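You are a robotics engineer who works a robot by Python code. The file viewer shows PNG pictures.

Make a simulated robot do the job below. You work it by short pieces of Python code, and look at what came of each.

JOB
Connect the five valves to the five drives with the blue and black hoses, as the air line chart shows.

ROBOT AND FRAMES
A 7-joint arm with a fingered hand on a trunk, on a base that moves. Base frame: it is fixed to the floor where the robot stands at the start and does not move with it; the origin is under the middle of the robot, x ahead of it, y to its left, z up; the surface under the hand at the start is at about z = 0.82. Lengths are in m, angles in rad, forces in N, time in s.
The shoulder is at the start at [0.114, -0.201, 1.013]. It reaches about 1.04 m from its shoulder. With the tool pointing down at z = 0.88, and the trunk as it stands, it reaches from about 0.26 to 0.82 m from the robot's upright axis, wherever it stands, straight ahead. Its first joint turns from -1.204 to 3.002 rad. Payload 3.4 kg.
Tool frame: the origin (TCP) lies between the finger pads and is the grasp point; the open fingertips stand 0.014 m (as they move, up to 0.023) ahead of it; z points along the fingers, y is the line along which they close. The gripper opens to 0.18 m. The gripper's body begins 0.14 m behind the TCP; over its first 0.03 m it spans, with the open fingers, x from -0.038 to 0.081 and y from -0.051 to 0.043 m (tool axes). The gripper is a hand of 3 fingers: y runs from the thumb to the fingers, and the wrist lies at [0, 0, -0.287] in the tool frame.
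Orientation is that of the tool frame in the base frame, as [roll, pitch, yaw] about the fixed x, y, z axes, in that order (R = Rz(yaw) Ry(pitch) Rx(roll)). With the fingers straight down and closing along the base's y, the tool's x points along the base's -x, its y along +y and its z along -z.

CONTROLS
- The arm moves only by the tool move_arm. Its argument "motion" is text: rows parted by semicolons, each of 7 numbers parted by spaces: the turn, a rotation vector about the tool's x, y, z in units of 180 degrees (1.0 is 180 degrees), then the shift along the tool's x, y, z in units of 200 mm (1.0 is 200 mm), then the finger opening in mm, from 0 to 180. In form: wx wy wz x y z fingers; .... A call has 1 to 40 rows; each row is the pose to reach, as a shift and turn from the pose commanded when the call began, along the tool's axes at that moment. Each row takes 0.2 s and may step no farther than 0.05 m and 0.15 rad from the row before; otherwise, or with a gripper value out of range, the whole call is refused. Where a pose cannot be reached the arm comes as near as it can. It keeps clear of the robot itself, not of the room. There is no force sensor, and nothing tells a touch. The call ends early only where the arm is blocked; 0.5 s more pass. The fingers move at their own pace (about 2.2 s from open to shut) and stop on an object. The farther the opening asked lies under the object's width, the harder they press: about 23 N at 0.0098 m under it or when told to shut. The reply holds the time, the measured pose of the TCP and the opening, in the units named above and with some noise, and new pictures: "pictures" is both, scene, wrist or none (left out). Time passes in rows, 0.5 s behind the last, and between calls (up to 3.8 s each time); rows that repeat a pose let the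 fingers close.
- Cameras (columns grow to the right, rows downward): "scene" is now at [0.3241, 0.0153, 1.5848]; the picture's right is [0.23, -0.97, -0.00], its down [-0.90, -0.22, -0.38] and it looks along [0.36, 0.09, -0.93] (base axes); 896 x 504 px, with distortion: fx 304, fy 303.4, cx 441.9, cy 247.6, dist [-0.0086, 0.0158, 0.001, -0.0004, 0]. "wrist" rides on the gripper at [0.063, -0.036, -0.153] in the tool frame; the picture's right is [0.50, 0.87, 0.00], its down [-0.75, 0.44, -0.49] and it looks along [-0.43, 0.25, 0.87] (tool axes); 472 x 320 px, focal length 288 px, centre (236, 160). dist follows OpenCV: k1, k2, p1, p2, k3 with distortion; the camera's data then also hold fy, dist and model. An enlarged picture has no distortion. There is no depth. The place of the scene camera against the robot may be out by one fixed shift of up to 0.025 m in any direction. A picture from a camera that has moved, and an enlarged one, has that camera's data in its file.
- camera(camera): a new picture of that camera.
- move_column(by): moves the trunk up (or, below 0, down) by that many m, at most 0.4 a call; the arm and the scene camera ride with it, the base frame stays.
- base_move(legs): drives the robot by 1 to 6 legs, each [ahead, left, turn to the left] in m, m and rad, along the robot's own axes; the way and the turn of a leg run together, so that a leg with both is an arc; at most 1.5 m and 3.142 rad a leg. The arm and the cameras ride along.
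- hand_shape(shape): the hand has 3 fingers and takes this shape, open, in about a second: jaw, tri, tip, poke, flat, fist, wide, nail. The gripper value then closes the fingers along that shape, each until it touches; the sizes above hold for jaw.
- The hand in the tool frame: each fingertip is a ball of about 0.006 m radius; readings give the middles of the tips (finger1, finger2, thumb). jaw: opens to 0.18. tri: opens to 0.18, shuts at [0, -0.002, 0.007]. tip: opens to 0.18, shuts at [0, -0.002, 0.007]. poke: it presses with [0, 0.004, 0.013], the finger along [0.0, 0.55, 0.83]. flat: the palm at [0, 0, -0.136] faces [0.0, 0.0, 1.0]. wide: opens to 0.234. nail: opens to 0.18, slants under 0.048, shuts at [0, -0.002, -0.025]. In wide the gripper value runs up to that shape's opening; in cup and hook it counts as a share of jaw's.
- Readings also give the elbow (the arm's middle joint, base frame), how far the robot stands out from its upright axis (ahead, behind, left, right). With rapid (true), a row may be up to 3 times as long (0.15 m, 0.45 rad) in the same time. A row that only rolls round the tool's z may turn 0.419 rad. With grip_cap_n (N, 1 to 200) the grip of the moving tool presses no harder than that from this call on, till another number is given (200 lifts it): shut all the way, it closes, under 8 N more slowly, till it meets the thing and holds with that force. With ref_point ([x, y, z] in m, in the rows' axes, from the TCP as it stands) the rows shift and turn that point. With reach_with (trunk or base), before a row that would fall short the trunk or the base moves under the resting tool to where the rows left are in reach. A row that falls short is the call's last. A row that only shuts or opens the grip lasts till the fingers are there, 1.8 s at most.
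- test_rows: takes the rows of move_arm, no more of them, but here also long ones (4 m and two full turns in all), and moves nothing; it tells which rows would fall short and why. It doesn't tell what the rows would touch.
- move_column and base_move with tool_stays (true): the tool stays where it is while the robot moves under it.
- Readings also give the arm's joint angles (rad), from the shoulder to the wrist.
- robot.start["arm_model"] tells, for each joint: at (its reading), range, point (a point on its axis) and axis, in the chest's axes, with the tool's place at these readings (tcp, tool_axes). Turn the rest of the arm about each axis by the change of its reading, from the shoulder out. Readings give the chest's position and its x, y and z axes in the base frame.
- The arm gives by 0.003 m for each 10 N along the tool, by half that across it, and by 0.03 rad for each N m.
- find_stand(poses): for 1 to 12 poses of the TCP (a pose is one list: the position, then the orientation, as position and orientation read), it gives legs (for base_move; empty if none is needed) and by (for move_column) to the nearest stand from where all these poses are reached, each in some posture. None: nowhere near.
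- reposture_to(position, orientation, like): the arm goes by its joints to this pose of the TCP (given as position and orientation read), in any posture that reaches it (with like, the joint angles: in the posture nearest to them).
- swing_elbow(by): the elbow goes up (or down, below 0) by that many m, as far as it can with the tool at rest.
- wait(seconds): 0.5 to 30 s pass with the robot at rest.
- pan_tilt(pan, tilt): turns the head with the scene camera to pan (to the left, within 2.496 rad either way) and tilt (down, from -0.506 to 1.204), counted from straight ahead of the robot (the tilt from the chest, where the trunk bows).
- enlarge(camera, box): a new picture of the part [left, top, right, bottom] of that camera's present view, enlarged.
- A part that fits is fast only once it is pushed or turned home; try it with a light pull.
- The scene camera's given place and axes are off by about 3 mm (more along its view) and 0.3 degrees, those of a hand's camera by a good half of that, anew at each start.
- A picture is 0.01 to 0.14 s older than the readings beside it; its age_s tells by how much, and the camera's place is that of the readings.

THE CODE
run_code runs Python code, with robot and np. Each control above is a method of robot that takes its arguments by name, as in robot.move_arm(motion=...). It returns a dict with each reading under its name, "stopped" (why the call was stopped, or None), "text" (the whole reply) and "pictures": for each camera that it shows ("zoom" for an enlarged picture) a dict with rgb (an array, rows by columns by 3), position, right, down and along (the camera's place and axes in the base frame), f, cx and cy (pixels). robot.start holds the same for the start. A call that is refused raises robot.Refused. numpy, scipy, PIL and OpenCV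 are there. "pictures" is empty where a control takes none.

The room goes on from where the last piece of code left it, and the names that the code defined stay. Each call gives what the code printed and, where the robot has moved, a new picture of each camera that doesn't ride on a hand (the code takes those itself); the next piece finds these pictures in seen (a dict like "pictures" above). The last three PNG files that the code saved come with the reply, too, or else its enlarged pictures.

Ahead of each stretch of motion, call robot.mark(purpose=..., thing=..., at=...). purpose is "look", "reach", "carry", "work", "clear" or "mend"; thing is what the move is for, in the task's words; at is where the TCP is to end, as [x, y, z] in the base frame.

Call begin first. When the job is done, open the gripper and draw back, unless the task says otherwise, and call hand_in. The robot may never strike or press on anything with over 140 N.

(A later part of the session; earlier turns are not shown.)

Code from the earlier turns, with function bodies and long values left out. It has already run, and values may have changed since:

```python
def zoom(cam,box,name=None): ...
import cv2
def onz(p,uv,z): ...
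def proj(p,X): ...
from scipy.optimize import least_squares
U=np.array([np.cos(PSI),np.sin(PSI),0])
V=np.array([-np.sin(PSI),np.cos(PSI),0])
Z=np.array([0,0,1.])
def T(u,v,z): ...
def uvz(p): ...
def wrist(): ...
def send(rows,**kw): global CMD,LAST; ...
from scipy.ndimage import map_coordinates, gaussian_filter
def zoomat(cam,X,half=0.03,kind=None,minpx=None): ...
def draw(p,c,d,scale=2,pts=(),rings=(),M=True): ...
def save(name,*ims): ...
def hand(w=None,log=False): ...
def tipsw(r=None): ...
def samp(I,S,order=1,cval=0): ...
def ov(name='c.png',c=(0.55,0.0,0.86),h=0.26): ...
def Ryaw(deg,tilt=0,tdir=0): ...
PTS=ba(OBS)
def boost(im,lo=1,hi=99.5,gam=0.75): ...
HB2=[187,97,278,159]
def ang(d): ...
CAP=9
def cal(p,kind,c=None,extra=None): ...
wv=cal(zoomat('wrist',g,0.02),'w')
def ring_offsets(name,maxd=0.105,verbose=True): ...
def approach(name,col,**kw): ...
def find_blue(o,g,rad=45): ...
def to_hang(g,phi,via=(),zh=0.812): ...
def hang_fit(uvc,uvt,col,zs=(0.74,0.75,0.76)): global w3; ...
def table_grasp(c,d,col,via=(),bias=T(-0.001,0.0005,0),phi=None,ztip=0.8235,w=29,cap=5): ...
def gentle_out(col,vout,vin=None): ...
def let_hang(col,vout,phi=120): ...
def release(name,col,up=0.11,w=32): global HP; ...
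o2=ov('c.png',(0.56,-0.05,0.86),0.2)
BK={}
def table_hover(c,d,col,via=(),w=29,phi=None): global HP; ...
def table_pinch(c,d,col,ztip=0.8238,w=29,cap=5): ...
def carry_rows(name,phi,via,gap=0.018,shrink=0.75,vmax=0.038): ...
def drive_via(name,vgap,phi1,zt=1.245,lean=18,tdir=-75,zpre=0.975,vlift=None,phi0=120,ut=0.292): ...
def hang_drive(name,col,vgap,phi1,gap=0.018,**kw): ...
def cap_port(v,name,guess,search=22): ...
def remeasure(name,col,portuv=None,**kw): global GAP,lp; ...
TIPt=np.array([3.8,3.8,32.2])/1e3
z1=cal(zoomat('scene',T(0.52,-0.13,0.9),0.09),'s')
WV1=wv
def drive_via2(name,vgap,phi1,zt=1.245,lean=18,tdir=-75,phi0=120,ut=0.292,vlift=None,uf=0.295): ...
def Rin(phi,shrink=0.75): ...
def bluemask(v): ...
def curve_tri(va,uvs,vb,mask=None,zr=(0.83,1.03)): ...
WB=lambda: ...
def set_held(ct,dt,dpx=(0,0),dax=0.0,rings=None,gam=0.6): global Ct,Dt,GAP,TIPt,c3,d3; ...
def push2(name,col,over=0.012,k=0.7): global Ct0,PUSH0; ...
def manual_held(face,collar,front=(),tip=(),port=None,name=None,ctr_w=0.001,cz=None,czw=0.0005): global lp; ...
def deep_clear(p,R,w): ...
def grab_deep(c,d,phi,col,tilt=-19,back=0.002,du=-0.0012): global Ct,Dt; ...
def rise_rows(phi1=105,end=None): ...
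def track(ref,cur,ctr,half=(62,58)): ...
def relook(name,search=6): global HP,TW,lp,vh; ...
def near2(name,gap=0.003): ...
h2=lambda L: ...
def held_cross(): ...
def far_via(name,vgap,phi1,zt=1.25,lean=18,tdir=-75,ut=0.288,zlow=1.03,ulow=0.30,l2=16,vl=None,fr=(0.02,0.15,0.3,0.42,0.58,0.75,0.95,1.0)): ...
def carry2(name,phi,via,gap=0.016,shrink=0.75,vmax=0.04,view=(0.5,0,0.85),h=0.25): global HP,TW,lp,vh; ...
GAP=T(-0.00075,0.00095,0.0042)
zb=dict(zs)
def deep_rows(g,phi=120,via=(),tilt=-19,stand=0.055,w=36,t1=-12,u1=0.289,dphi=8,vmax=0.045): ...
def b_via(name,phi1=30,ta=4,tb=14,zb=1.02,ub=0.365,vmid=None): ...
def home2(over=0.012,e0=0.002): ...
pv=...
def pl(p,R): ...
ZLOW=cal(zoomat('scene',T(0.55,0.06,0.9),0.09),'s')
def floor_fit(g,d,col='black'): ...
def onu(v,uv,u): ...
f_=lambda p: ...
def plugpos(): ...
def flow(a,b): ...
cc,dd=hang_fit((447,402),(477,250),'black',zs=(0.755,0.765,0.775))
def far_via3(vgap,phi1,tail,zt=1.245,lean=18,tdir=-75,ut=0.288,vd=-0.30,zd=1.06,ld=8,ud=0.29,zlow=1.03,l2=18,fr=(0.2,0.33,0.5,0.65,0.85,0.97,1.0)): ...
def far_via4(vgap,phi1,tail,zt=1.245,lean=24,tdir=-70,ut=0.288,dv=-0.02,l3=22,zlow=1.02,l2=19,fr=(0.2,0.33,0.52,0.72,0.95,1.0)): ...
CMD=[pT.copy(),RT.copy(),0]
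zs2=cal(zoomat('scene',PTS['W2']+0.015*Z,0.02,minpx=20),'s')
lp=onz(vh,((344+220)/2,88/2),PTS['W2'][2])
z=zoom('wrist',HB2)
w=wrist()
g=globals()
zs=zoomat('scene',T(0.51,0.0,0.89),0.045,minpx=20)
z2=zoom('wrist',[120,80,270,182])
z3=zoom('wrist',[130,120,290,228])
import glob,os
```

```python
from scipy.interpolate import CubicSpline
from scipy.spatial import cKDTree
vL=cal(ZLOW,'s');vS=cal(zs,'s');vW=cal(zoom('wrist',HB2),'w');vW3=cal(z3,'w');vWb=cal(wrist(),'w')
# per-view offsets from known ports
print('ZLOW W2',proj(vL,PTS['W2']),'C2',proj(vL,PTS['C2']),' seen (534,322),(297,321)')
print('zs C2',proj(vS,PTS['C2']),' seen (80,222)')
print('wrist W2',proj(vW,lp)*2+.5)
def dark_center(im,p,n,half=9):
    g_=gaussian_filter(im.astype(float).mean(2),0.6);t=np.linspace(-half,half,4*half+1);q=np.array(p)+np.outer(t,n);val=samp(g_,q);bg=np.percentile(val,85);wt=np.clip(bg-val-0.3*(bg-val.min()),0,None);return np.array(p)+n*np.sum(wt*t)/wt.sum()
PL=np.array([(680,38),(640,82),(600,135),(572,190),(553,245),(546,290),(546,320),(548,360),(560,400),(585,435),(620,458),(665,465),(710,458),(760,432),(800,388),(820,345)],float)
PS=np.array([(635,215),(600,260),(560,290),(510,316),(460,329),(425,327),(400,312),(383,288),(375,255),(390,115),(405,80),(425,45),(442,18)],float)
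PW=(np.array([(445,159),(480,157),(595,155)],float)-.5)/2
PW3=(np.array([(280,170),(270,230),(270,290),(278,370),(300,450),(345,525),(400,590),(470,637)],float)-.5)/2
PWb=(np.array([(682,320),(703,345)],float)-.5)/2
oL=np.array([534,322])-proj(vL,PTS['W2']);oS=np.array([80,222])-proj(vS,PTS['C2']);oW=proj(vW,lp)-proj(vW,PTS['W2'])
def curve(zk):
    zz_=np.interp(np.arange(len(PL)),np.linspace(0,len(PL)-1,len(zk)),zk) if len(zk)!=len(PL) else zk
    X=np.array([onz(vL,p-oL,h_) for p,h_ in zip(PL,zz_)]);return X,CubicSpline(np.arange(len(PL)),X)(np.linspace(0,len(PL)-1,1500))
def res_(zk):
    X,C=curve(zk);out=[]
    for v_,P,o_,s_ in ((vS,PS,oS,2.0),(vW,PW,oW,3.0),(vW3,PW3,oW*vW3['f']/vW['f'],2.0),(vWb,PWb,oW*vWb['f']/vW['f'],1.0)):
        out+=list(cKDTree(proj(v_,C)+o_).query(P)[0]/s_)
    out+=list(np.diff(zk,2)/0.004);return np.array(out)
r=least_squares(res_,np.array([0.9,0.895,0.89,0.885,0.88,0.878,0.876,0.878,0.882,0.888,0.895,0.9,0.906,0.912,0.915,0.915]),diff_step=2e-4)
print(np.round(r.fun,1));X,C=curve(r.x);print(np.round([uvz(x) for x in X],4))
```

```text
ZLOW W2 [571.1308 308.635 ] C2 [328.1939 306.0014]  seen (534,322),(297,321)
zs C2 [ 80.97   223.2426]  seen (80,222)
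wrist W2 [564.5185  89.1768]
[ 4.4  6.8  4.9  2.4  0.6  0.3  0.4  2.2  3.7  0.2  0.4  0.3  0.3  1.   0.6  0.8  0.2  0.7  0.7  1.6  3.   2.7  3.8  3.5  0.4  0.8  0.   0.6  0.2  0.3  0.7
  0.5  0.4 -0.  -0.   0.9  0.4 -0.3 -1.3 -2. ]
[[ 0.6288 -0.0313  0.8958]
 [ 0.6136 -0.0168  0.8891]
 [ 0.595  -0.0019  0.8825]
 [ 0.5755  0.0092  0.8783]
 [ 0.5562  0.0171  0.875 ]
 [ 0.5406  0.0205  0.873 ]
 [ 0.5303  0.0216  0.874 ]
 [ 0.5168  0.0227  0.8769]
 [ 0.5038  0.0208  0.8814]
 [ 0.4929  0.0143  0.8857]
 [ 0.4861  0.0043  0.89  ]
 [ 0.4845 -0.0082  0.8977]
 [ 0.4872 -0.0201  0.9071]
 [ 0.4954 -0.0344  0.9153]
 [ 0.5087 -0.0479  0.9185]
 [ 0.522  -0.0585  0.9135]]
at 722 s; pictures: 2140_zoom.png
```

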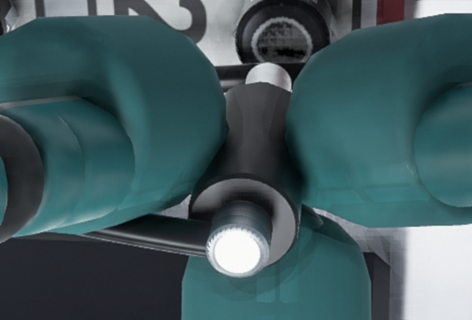

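```python
HP=hand(log=True);vh=cal(zoom('wrist',HB2),'w')
manual_held((271,444),(255,502),front=[(300,166)],tip=[(272,160),(285,135),(315,125),(345,132),(361,158)],port=(344,88),name='W2')
print(uvz(HP[0]+HP[1]@TIPt),uvz(lp))
```

```text
res [-1.3  1.1  1.7 -0.1 -2.3  0.4  0.7 -0.1  1.2 -0.1  0.7  0.7 -0.   0.6 -0.   0.1]
c [ 1.3 -2.3  7.3] tip [ 4.4 -1.6 32.1] gap [-0.71  0.53 13.24] tilt [-0.008  0.002]
[0.5308 0.0249 0.8833] [0.5315 0.0244 0.8701]
at 722 s; pictures: a.png
```

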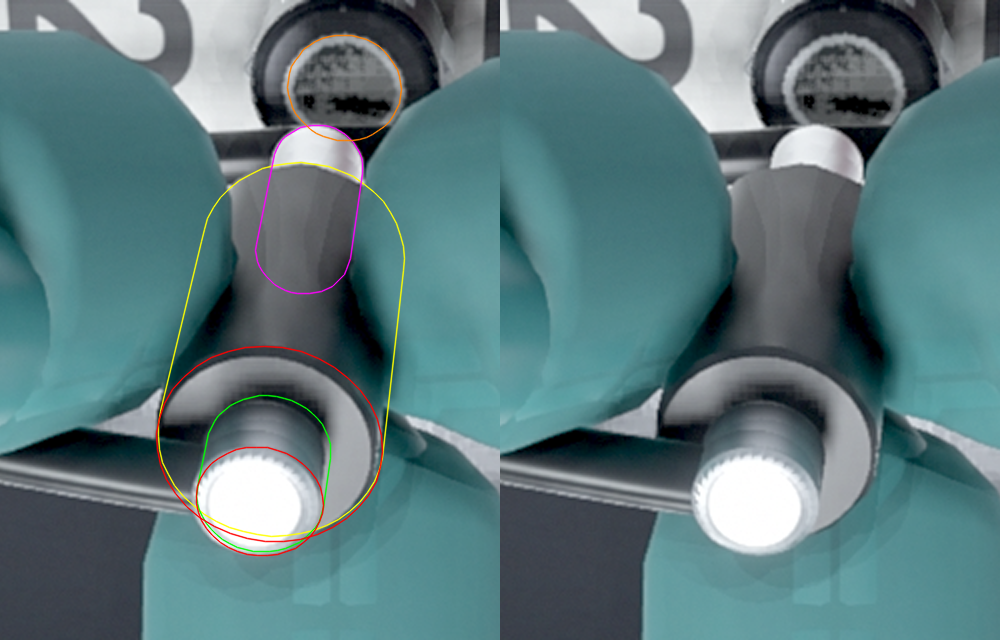

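```python
R0=CMD[1].copy();OFFT=CMD[0]-(HP[0]+HP[1]@TIPt)
tp=lambda u,v,z:(T(u,v,z)+OFFT,R0,0)
robot.mark(purpose='work',thing='black hose lying over the SWIVEL 2 port',at=[float(x) for x in tp(0.555,0.009,0.860)[0]])
rows=[tp(0.540,0.028,0.883),tp(0.551,0.030,0.878),tp(0.555,0.030,0.868),tp(0.555,0.024,0.865),tp(0.555,0.015,0.865),tp(0.555,0.009,0.864),tp(0.555,0.008,0.860)]
send(rows)
z=zoom('wrist',[150,70,309,178]);save('a.png',cv2.resize(boost(z['rgb'],gam=0.6),None,fx=2,fy=2,interpolation=cv2.INTER_CUBIC))
zs=zoomat('scene',T(0.53,0.0,0.88),0.045,minpx=20);save('c.png',boost(zs['rgb'],gam=0.7))
```

```text
t 723.9 uvz [0.5579 0.0066 0.8933] err mm [ 1.1 -0.3  1.5] rot [ 0.002  0.002 -0.003] w 0.0113 q [1.059, 0.531, -1.477, 1.616, 1.162, -1.546, 1.627] tips [[0.007, 0.0044, 0.006], [-0.0056, 0.0052, 0.0075], [0.0002, -0.0116, 0.0059]]
at 725 s; pictures: scene, a.png, c.png
```

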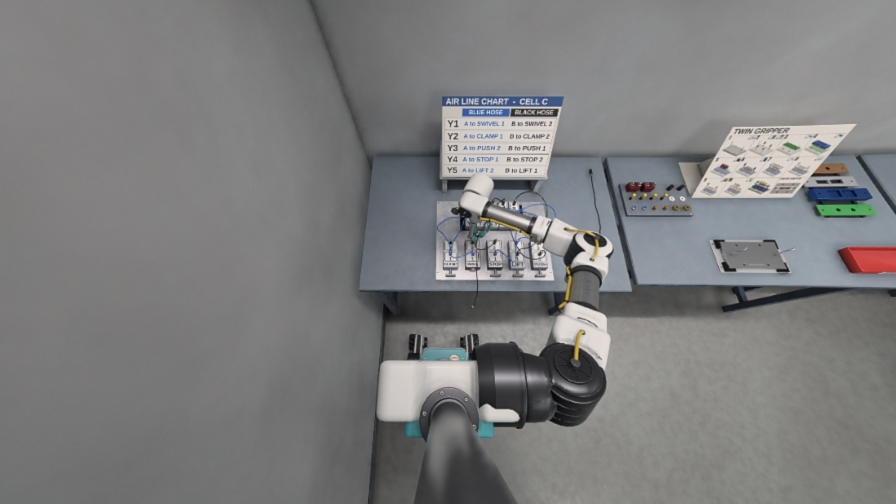

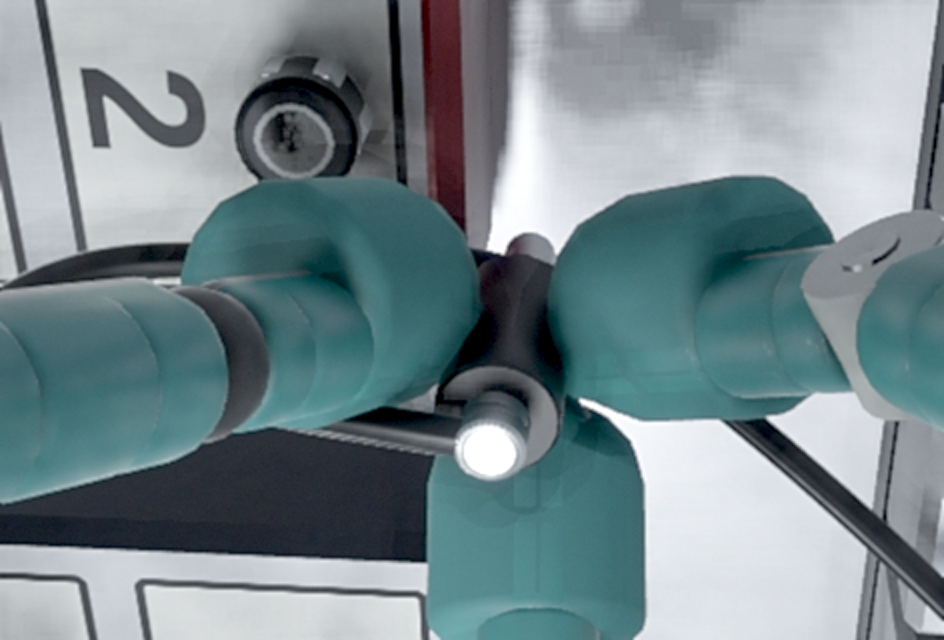

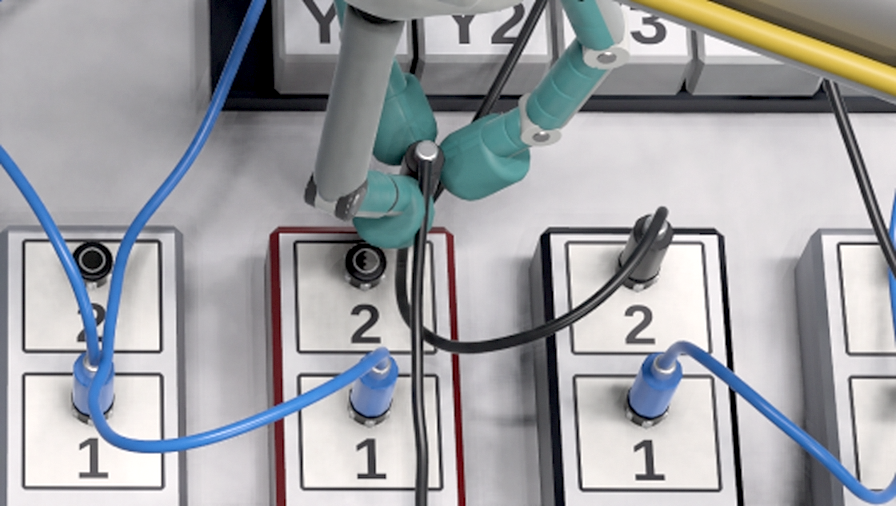

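```python
robot.mark(purpose='carry',thing='black hose to SWIVEL 2',at=[float(x) for x in tp(0.5315,0.0244,0.877)[0]])
rows=[tp(0.555,0.014,0.8585),tp(0.555,0.021,0.859),tp(0.554,0.026,0.866),tp(0.549,0.027,0.877),tp(0.539,0.0255,0.879),tp(0.5318,0.0244,0.8775)]
send(rows)
relook('W2')
z=zoom('wrist',[150,70,309,178]);save('b.png',cv2.resize(boost(z['rgb'],gam=0.6),None,fx=2,fy=2,interpolation=cv2.INTER_CUBIC))
zs=zoomat('scene',T(0.53,0.0,0.88),0.045,minpx=20);save('c.png',boost(zs['rgb'],gam=0.7))
```

```text
t 726.5 uvz [0.5338 0.024  0.9122] err mm [0.1 0.6 2.9] rot [-0.    -0.001 -0.002] w 0.0113 q [1.068, 0.543, -1.48, 1.721, 1.168, -1.583, 1.712] tips [[0.007, 0.0044, 0.006], [-0.0056, 0.0052, 0.0075], [0.0002, -0.0116, 0.0059]]
  shift px [0. 0.] 0.9
  rings {}
  no ring seen
  arc W2 [ 1.04 -1.53  0.  ] q 50
  port px [303. 117.]
c [ 1.3 -2.3  7.3] tip [ 4.4 -1.6 32.1] gap [1.71 0.56 8.2 ] tilt [-0.007  0.004]
at 726 s; pictures: scene, a.png, b.png, c.png
```

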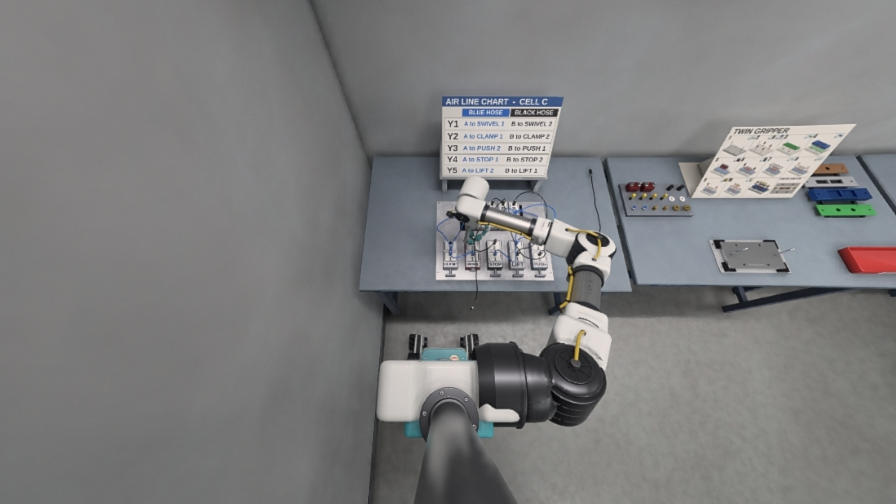

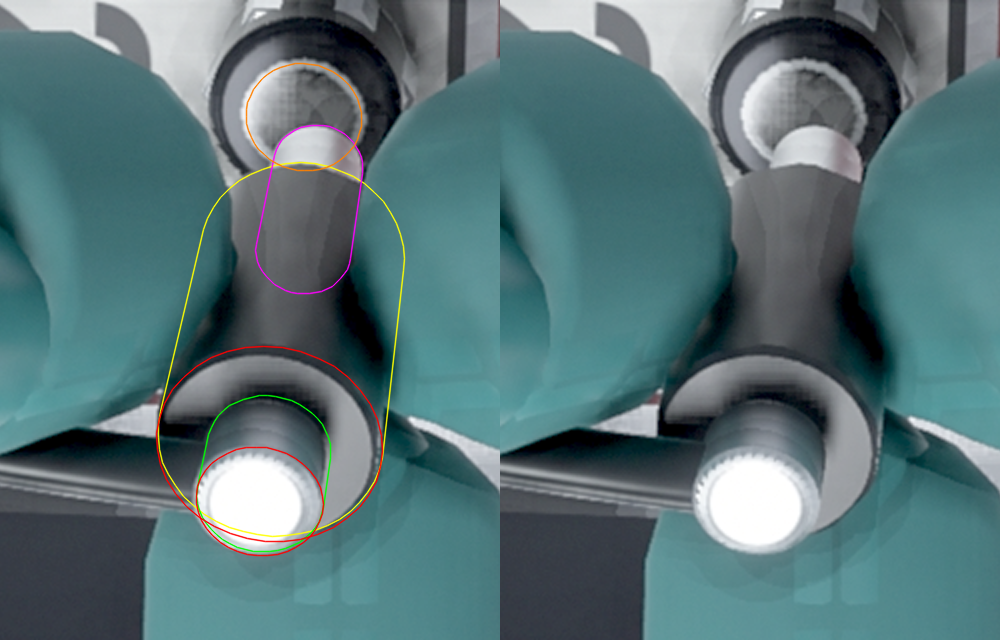

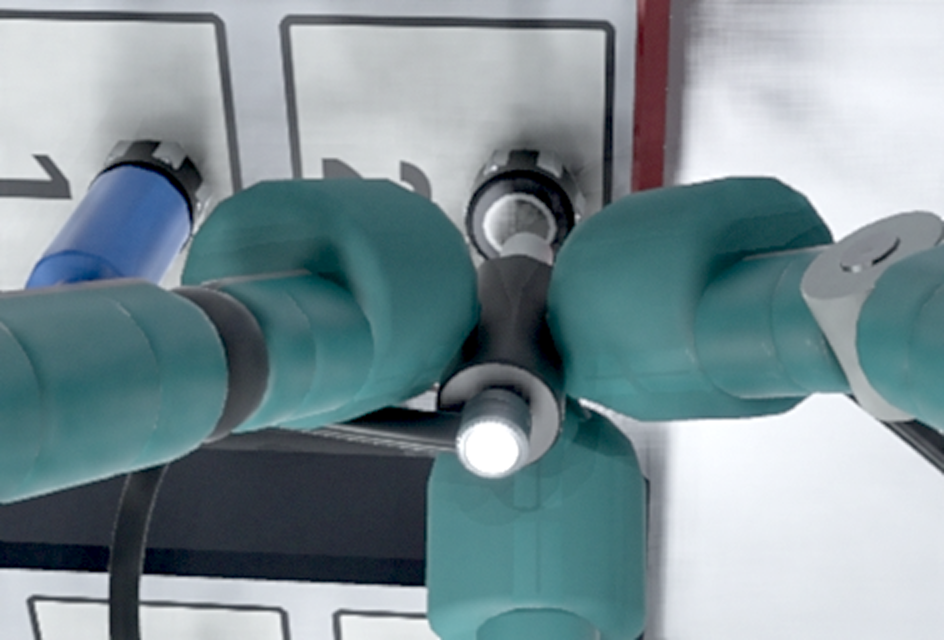

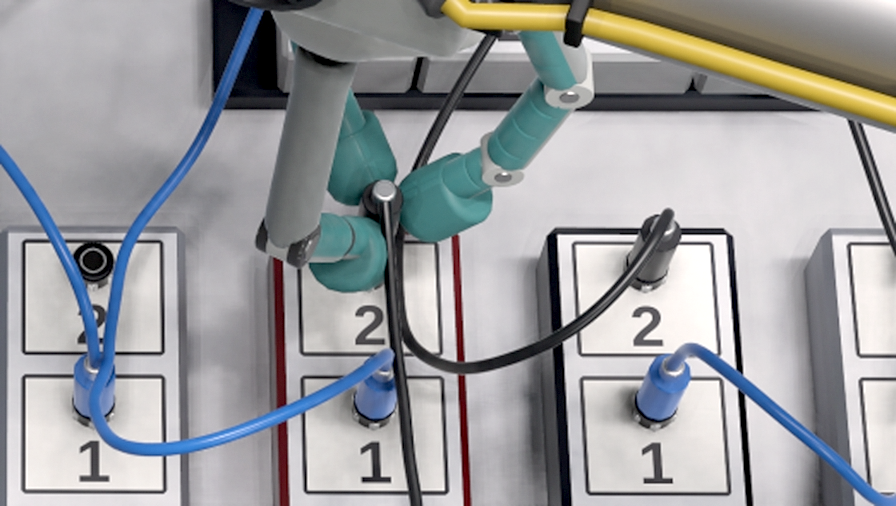

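```python
near2('W2',gap=0.0025)
```

```text
t 727.1 uvz [0.5309 0.0227 0.9049] err mm [-0.8 -0.3  1.2] rot [-0.001  0.003 -0.002] w 0.0113 q [1.059, 0.541, -1.489, 1.723, 1.152, -1.578, 1.721] tips [[0.007, 0.0044, 0.006], [-0.0056, 0.0052, 0.0075], [0.0002, -0.0116, 0.0059]]
  shift px [0. 0.] 0.91
  rings {}
  no ring seen
  arc W2 [ 0.18 -1.    0.  ] q 44
  port px [328. 150.]
c [ 1.3 -2.3  7.3] tip [ 4.4 -1.6 32.1] gap [-0.44  0.33  2.52] tilt [-0.001 -0.005]
at 727 s; pictures: scene, a.png
```

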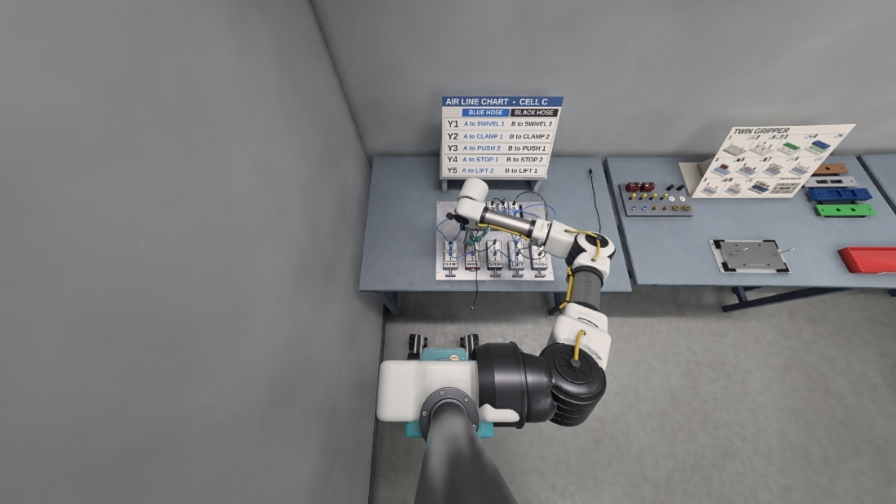

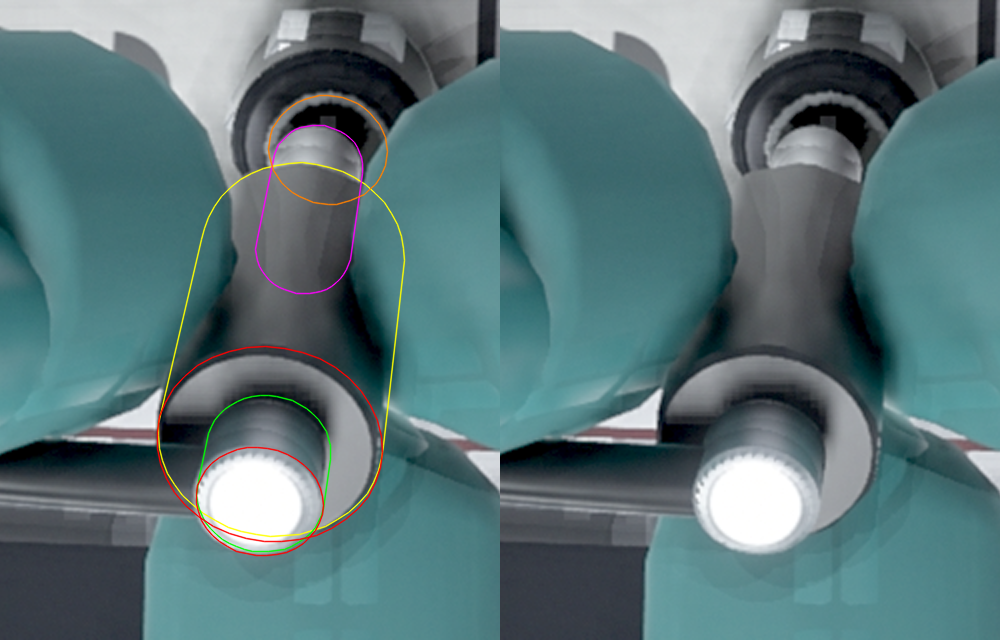

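```python
ok=push2('W2','black',k=0.85)
```

```text
t 728.0 uvz [0.5321 0.0234 0.8954] err mm [-0.1  0.7  2.3] rot [-0.    -0.003 -0.001] w 0.0112 q [1.047, 0.536, -1.494, 1.705, 1.136, -1.562, 1.714] tips [[0.007, 0.0044, 0.006], [-0.0056, 0.0052, 0.0075], [0.0002, -0.0116, 0.0059]]
  blocked by mm 0.8
t 729.2 uvz [0.5339 0.0238 0.8873] err mm [ 1.6  1.3 11.2] rot [ 0.001 -0.006 -0.001] w 0.0135 q [1.035, 0.527, -1.497, 1.681, 1.124, -1.546, 1.702] tips [[0.0066, 0.0055, 0.0048], [-0.0049, 0.0051, 0.0066], [0.0003, -0.0118, 0.0055]]
  push mm 9.6 hand travel past entry 15.4
at 729 s; pictures: scene, b.png, a.png
```

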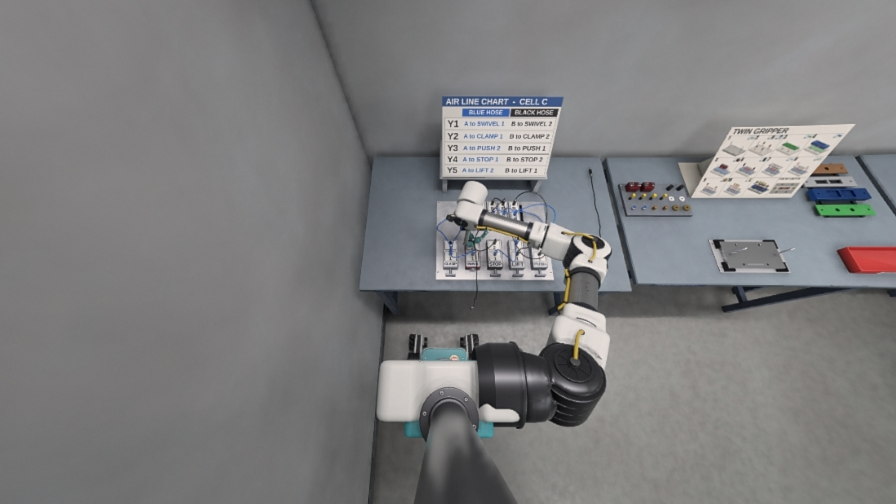

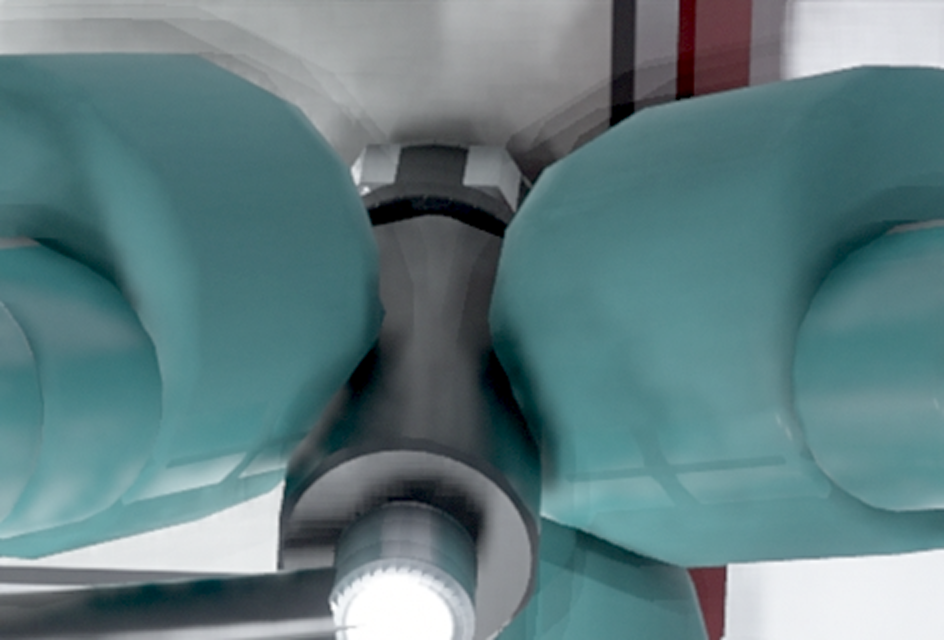

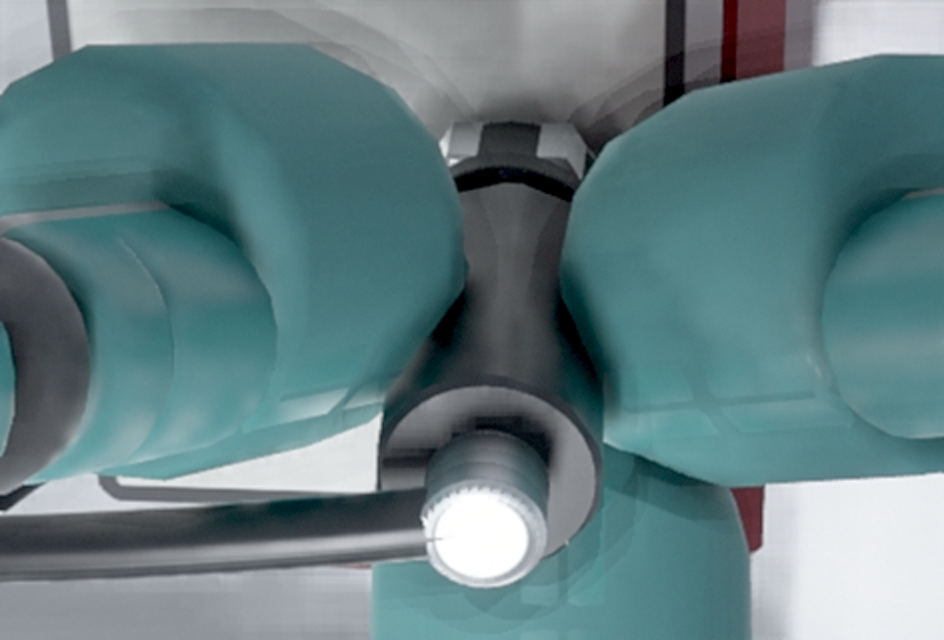

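```python
release('W2','black',up=0.13)
zs=zoomat('scene',T(0.53,0.05,0.88),0.06,minpx=20);save('c.png',boost(zs['rgb'],gam=0.7))
```

```text
t 731.6 uvz [0.5313 0.0218 1.0049] err mm [-0.7 -1.  -1.2] rot [-0.001 -0.002 -0.002] w 0.0327 q [1.173, 0.586, -1.393, 1.864, 1.288, -1.737, 1.778] tips [[0.019, 0.0113, 0.0074], [-0.0207, 0.0121, 0.0087], [0.0004, -0.0218, 0.0074]]
at 732 s; pictures: scene, a.png, c.png
```

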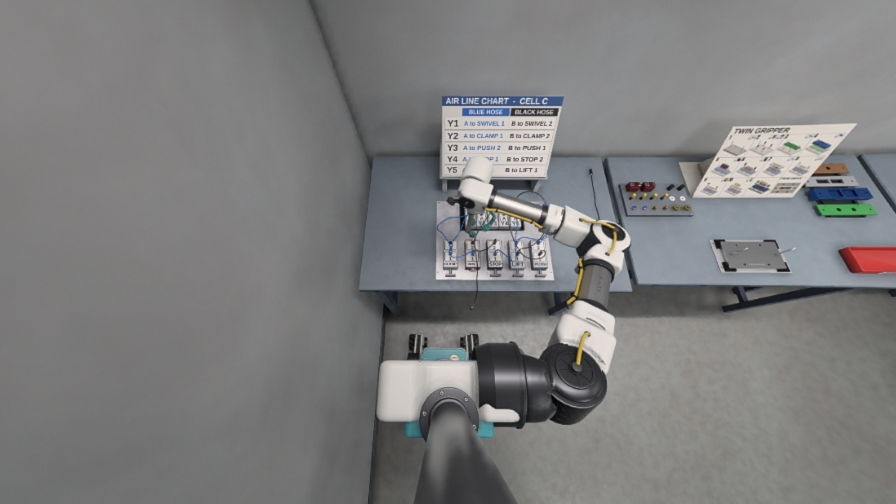

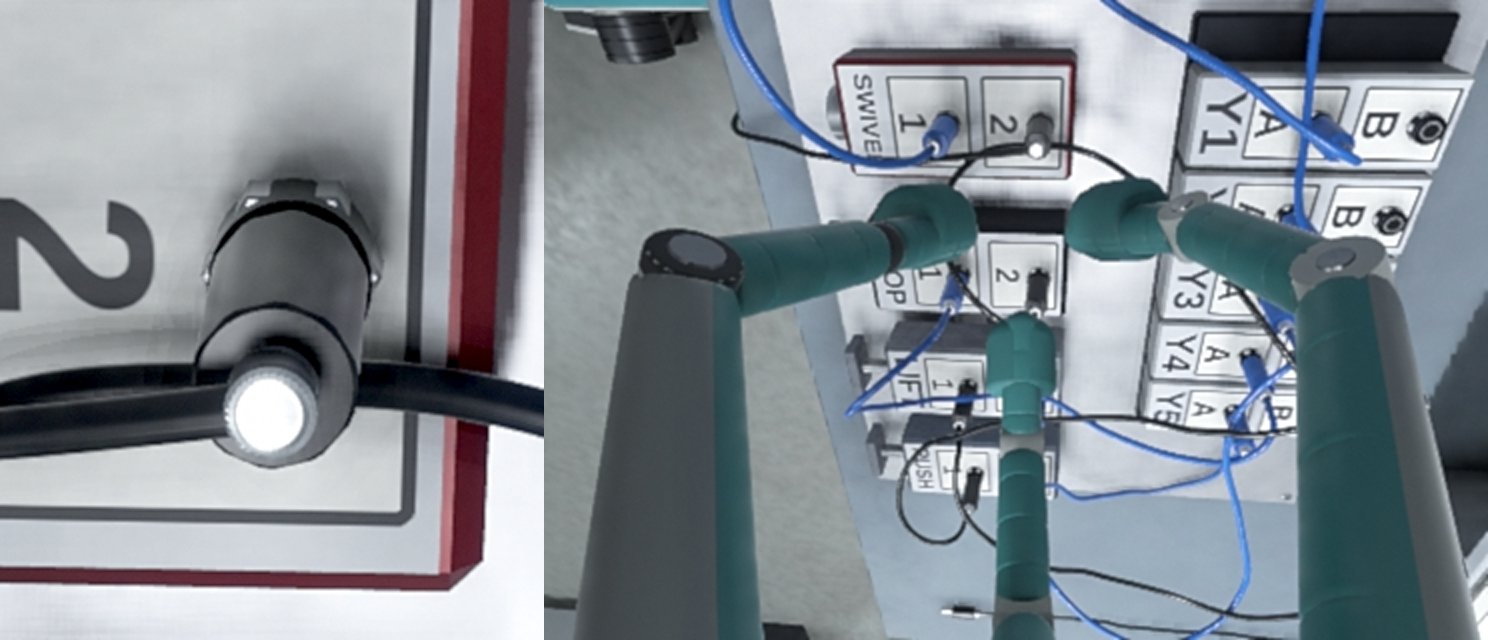

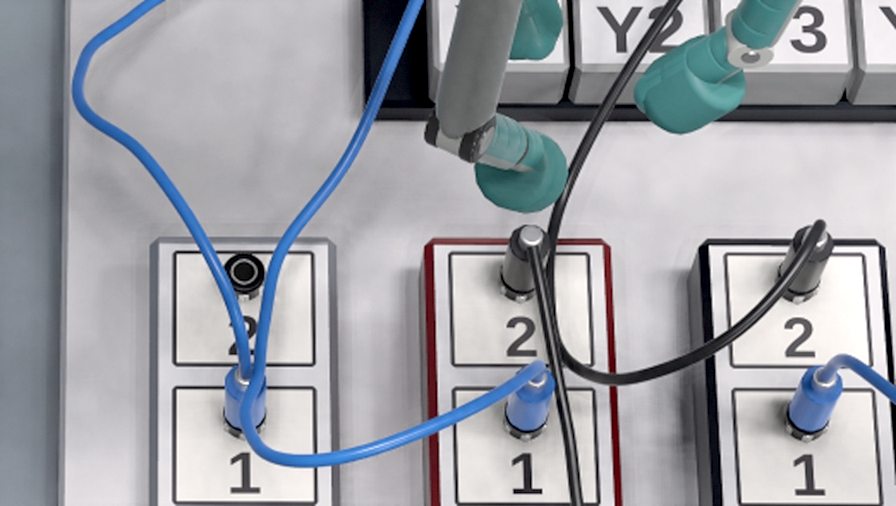

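```python
print(BK[5],uvz(BK[5][0]) if isinstance(BK[5],(list,tuple)) else uvz(BK[5]))
ov('b.png',(0.62,-0.45,0.82),0.32)
c5,d5=BK[5][0],BK[5][1]
zs=cal(zoomat('scene',c5,0.04,minpx=20),'s');save('a.png',draw(zs,c5,d5))
print(CAP)
```

```text
(array([ 0.5107, -0.4563,  0.8264]), array([-0.9985, -0.0544, -0.    ])) [ 0.4524 -0.5142  0.8264]
9
at 732 s; pictures: b.png, a.png
```

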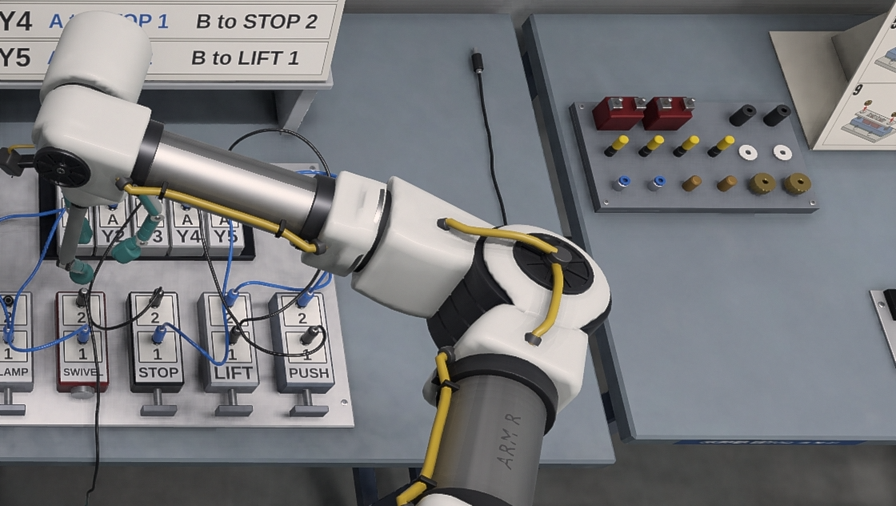

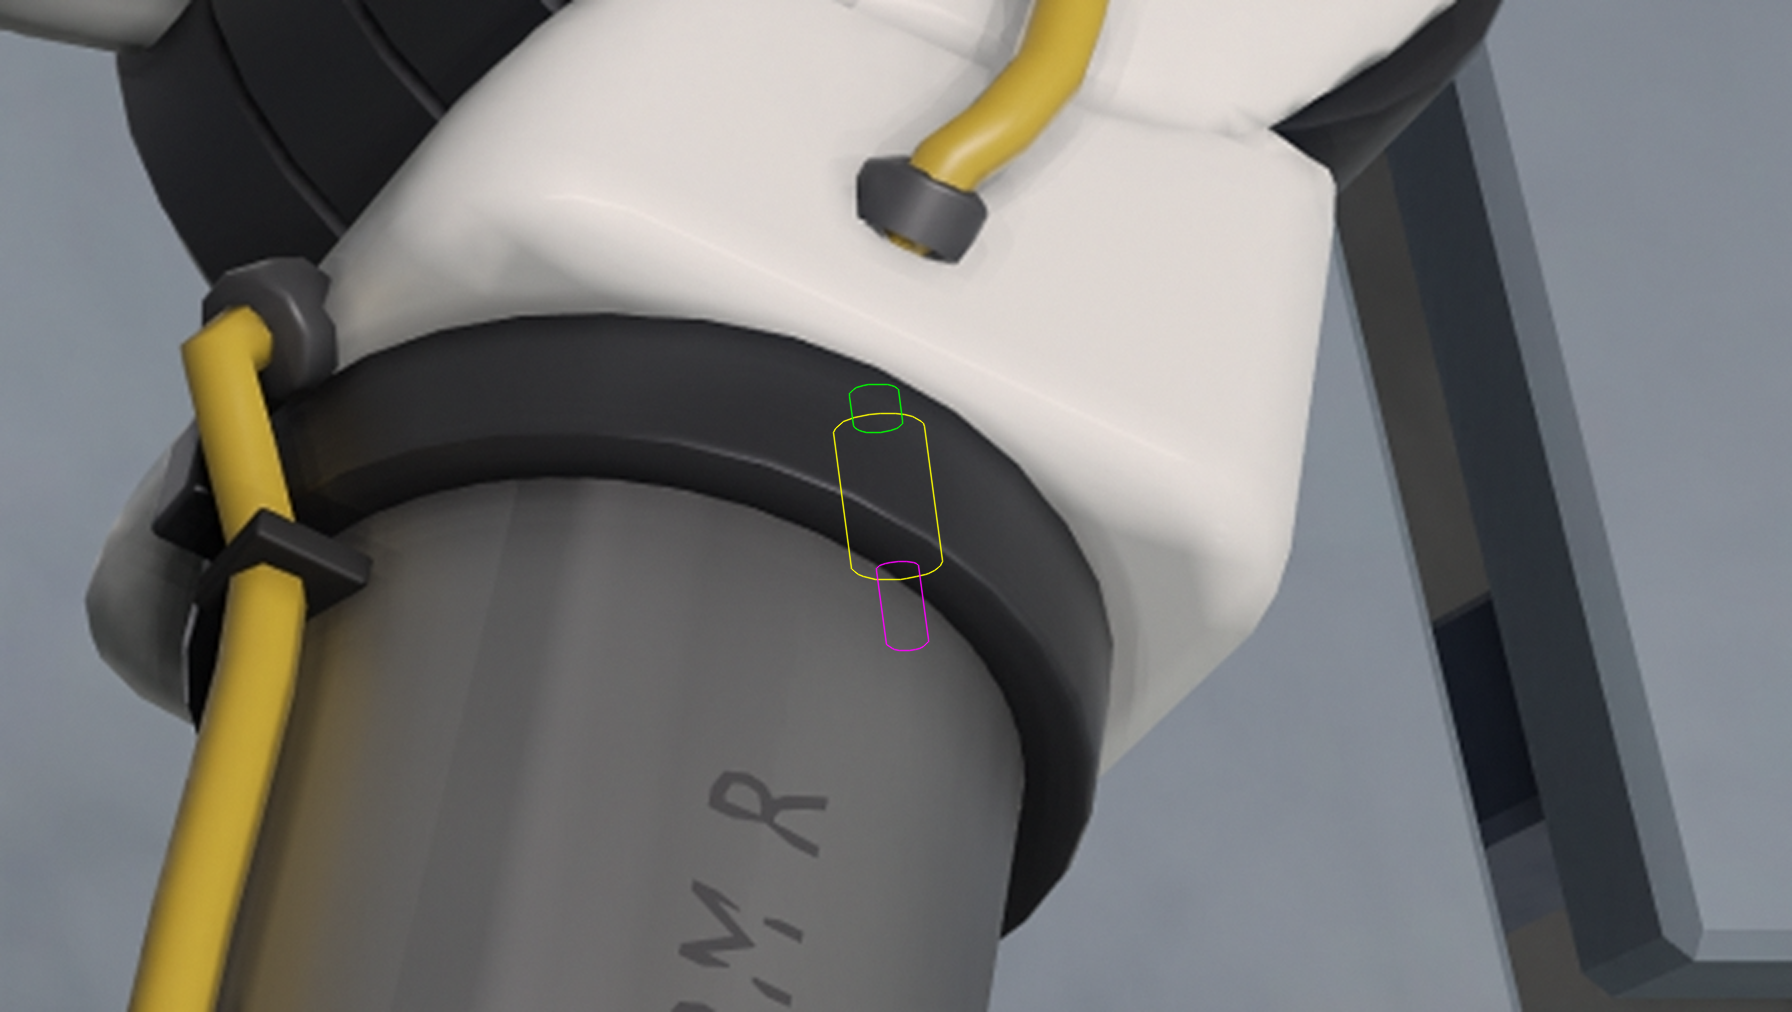

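```python
zq=cal(zoomat('wrist',c5,0.05),'w');save('a.png',draw(zq,c5,d5))
print(uvz(cc),uvz(dd),uvz(wv['position']))
save('b.png',draw(wv,cc,dd),draw(WV1 if 'position' in WV1 else wv,None,None))
print(uvz(WV1['position']))
```

```text
[ 0.3215 -0.3887  0.7694] [-0.0036 -0.0067 -1.    ] [ 0.2635 -0.4538  0.9666]
[ 0.2651 -0.4732  0.9477]
at 732 s; pictures: a.png, b.png
```

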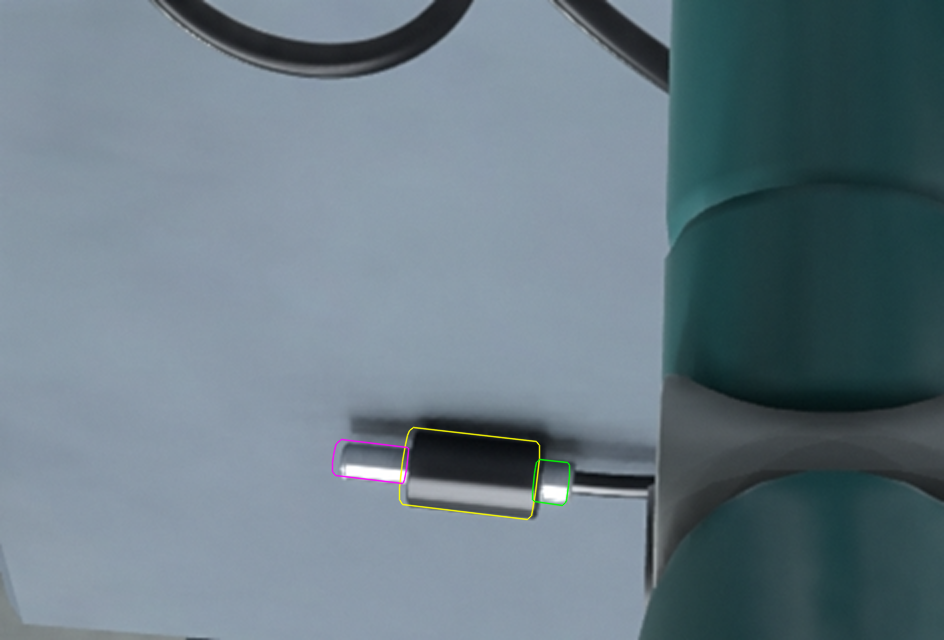

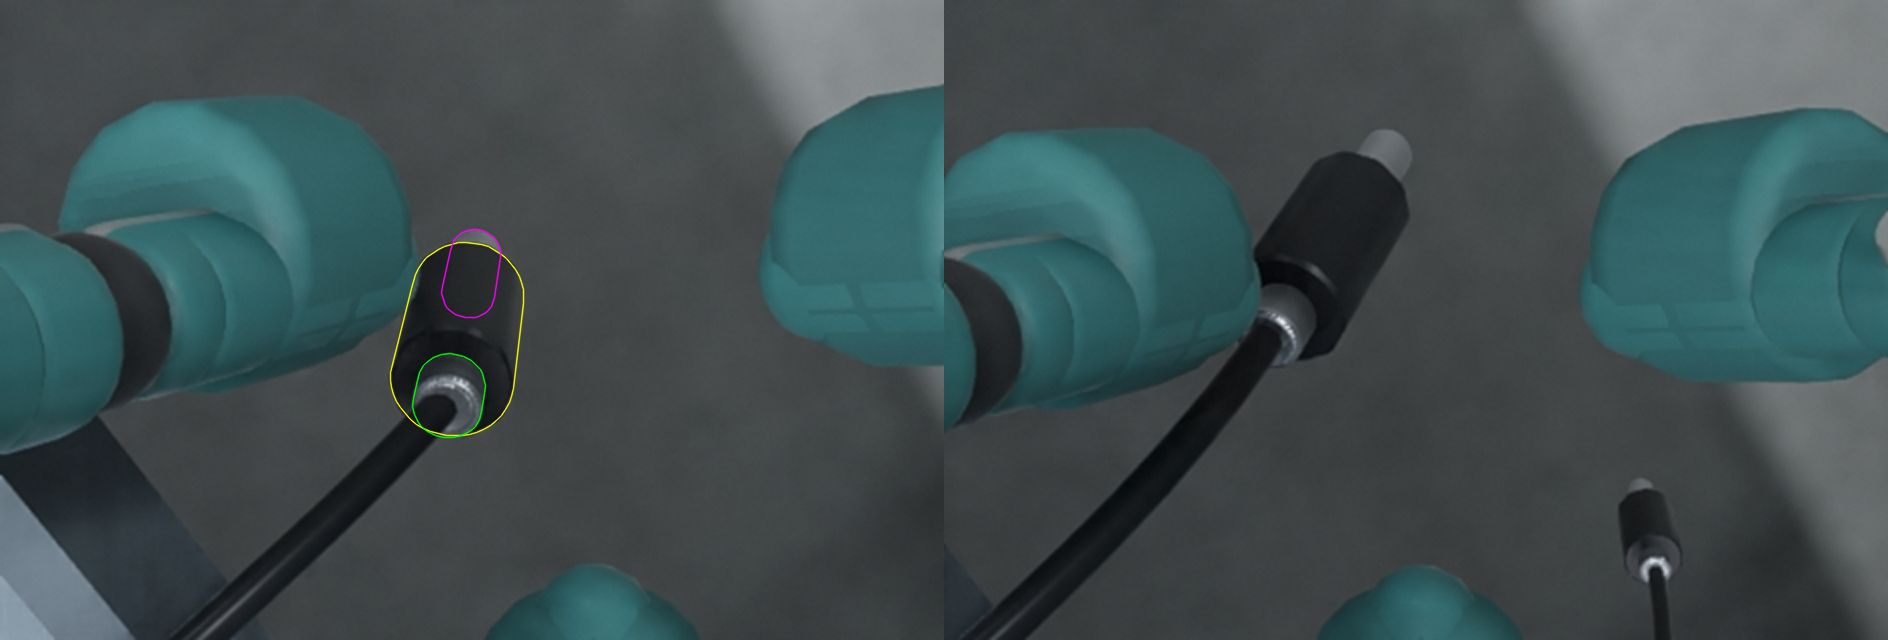

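```python
print(ang(-d5),uvz(d5))
via=[(T(0.49,-0.12,1.04),Ryaw(5),30),(T(0.46,-0.34,1.02),Ryaw(58),30)]
res=table_hover(c5+0.001*U-0.0015*V,d5,'black',via=via)
if res is not None: c,d=res
```

```text
-3.7588630979701074 [-0.9978  0.0656 -0.    ]
20 rows: every row is in reach
fingertips at the last pose, as now bent (base frame): [[0.492, -0.444, 0.856], [0.531, -0.441, 0.855], [0.513, -0.476, 0.856]]
t 736.8 uvz [ 0.4527 -0.5112  0.8632] err mm [-1.1  0.9  0.7] rot [-0.    -0.002 -0.004] w 0.0306 q [0.939, 1.312, -1.485, 1.381, 1.499, -1.021, -1.412] tips [[0.0188, 0.0107, 0.0072], [-0.0184, 0.0099, 0.0066], [-0.0005, -0.0207, 0.0075]]
fit {'body': 110, 'collar': 28, 'stem': 129} score 232.1 c [ 0.4537 -0.5161  0.8264] d [-0.9993  0.0384  0.0006]
shift mm [ 0.3 -0.4 -0. ] hand bias [-0.1  0.2  0.1]
at 737 s; pictures: scene, a.png
```

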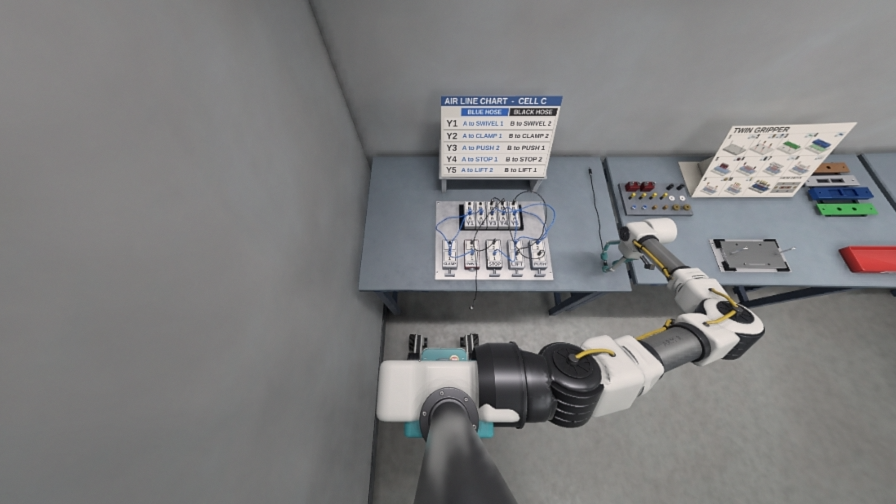

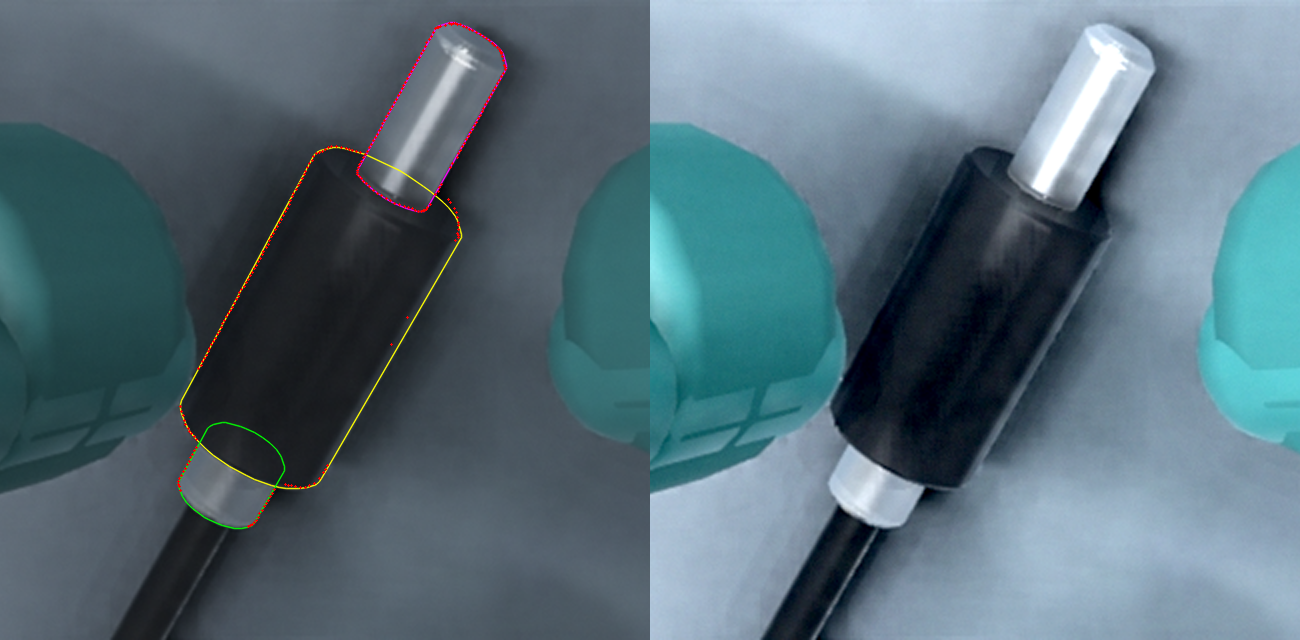

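```python
import types,dis
def gnames(co):
    s=set(i.argval for i in dis.get_instructions(co) if i.opname=='LOAD_GLOBAL')
    for k_ in co.co_consts:
        if isinstance(k_,types.CodeType): s|=gnames(k_)
    return s
mine={'tp','res','g','r','X','C','z2','z3','w','z','R0','PL','PS','PW','PW3','PWb','curve','c5','d5','vL','vS','vW','vW3','vWb','oL','oS','oW','zs','zq','via','rows','ok','OFFT','fn','k','v','v_','nm','res_','dark_center','c','d','glob','os','types','dis'}
for k_,f_ in list(globals().items()):
    if isinstance(f_,types.FunctionType):
        u_=gnames(f_.__code__)&mine
        if u_: print(k_,u_)
def tp(): print('   tips',np.round([uvz(x) for x in tipsw()],4).tolist())
BOARD1=cal(zoomat('scene',T(0.61,-0.06,0.88),0.17),'s');save('a.png',cv2.resize(boost(BOARD1['rgb'],gam=0.8),None,fx=2,fy=2,interpolation=cv2.INTER_CUBIC))
```

```text
tp {'R0', 'OFFT'}
slide_out {'tp'}
table_grasp {'tp'}
table_pinch {'tp'}
curve {'vL', 'PL', 'oL'}
res_ {'PW3', 'vW', 'vW3', 'vS', 'oW', 'PWb', 'PW', 'PS', 'curve', 'vWb', 'oS'}
gnames {'types', 'dis'}
at 737 s; pictures: a.png
```

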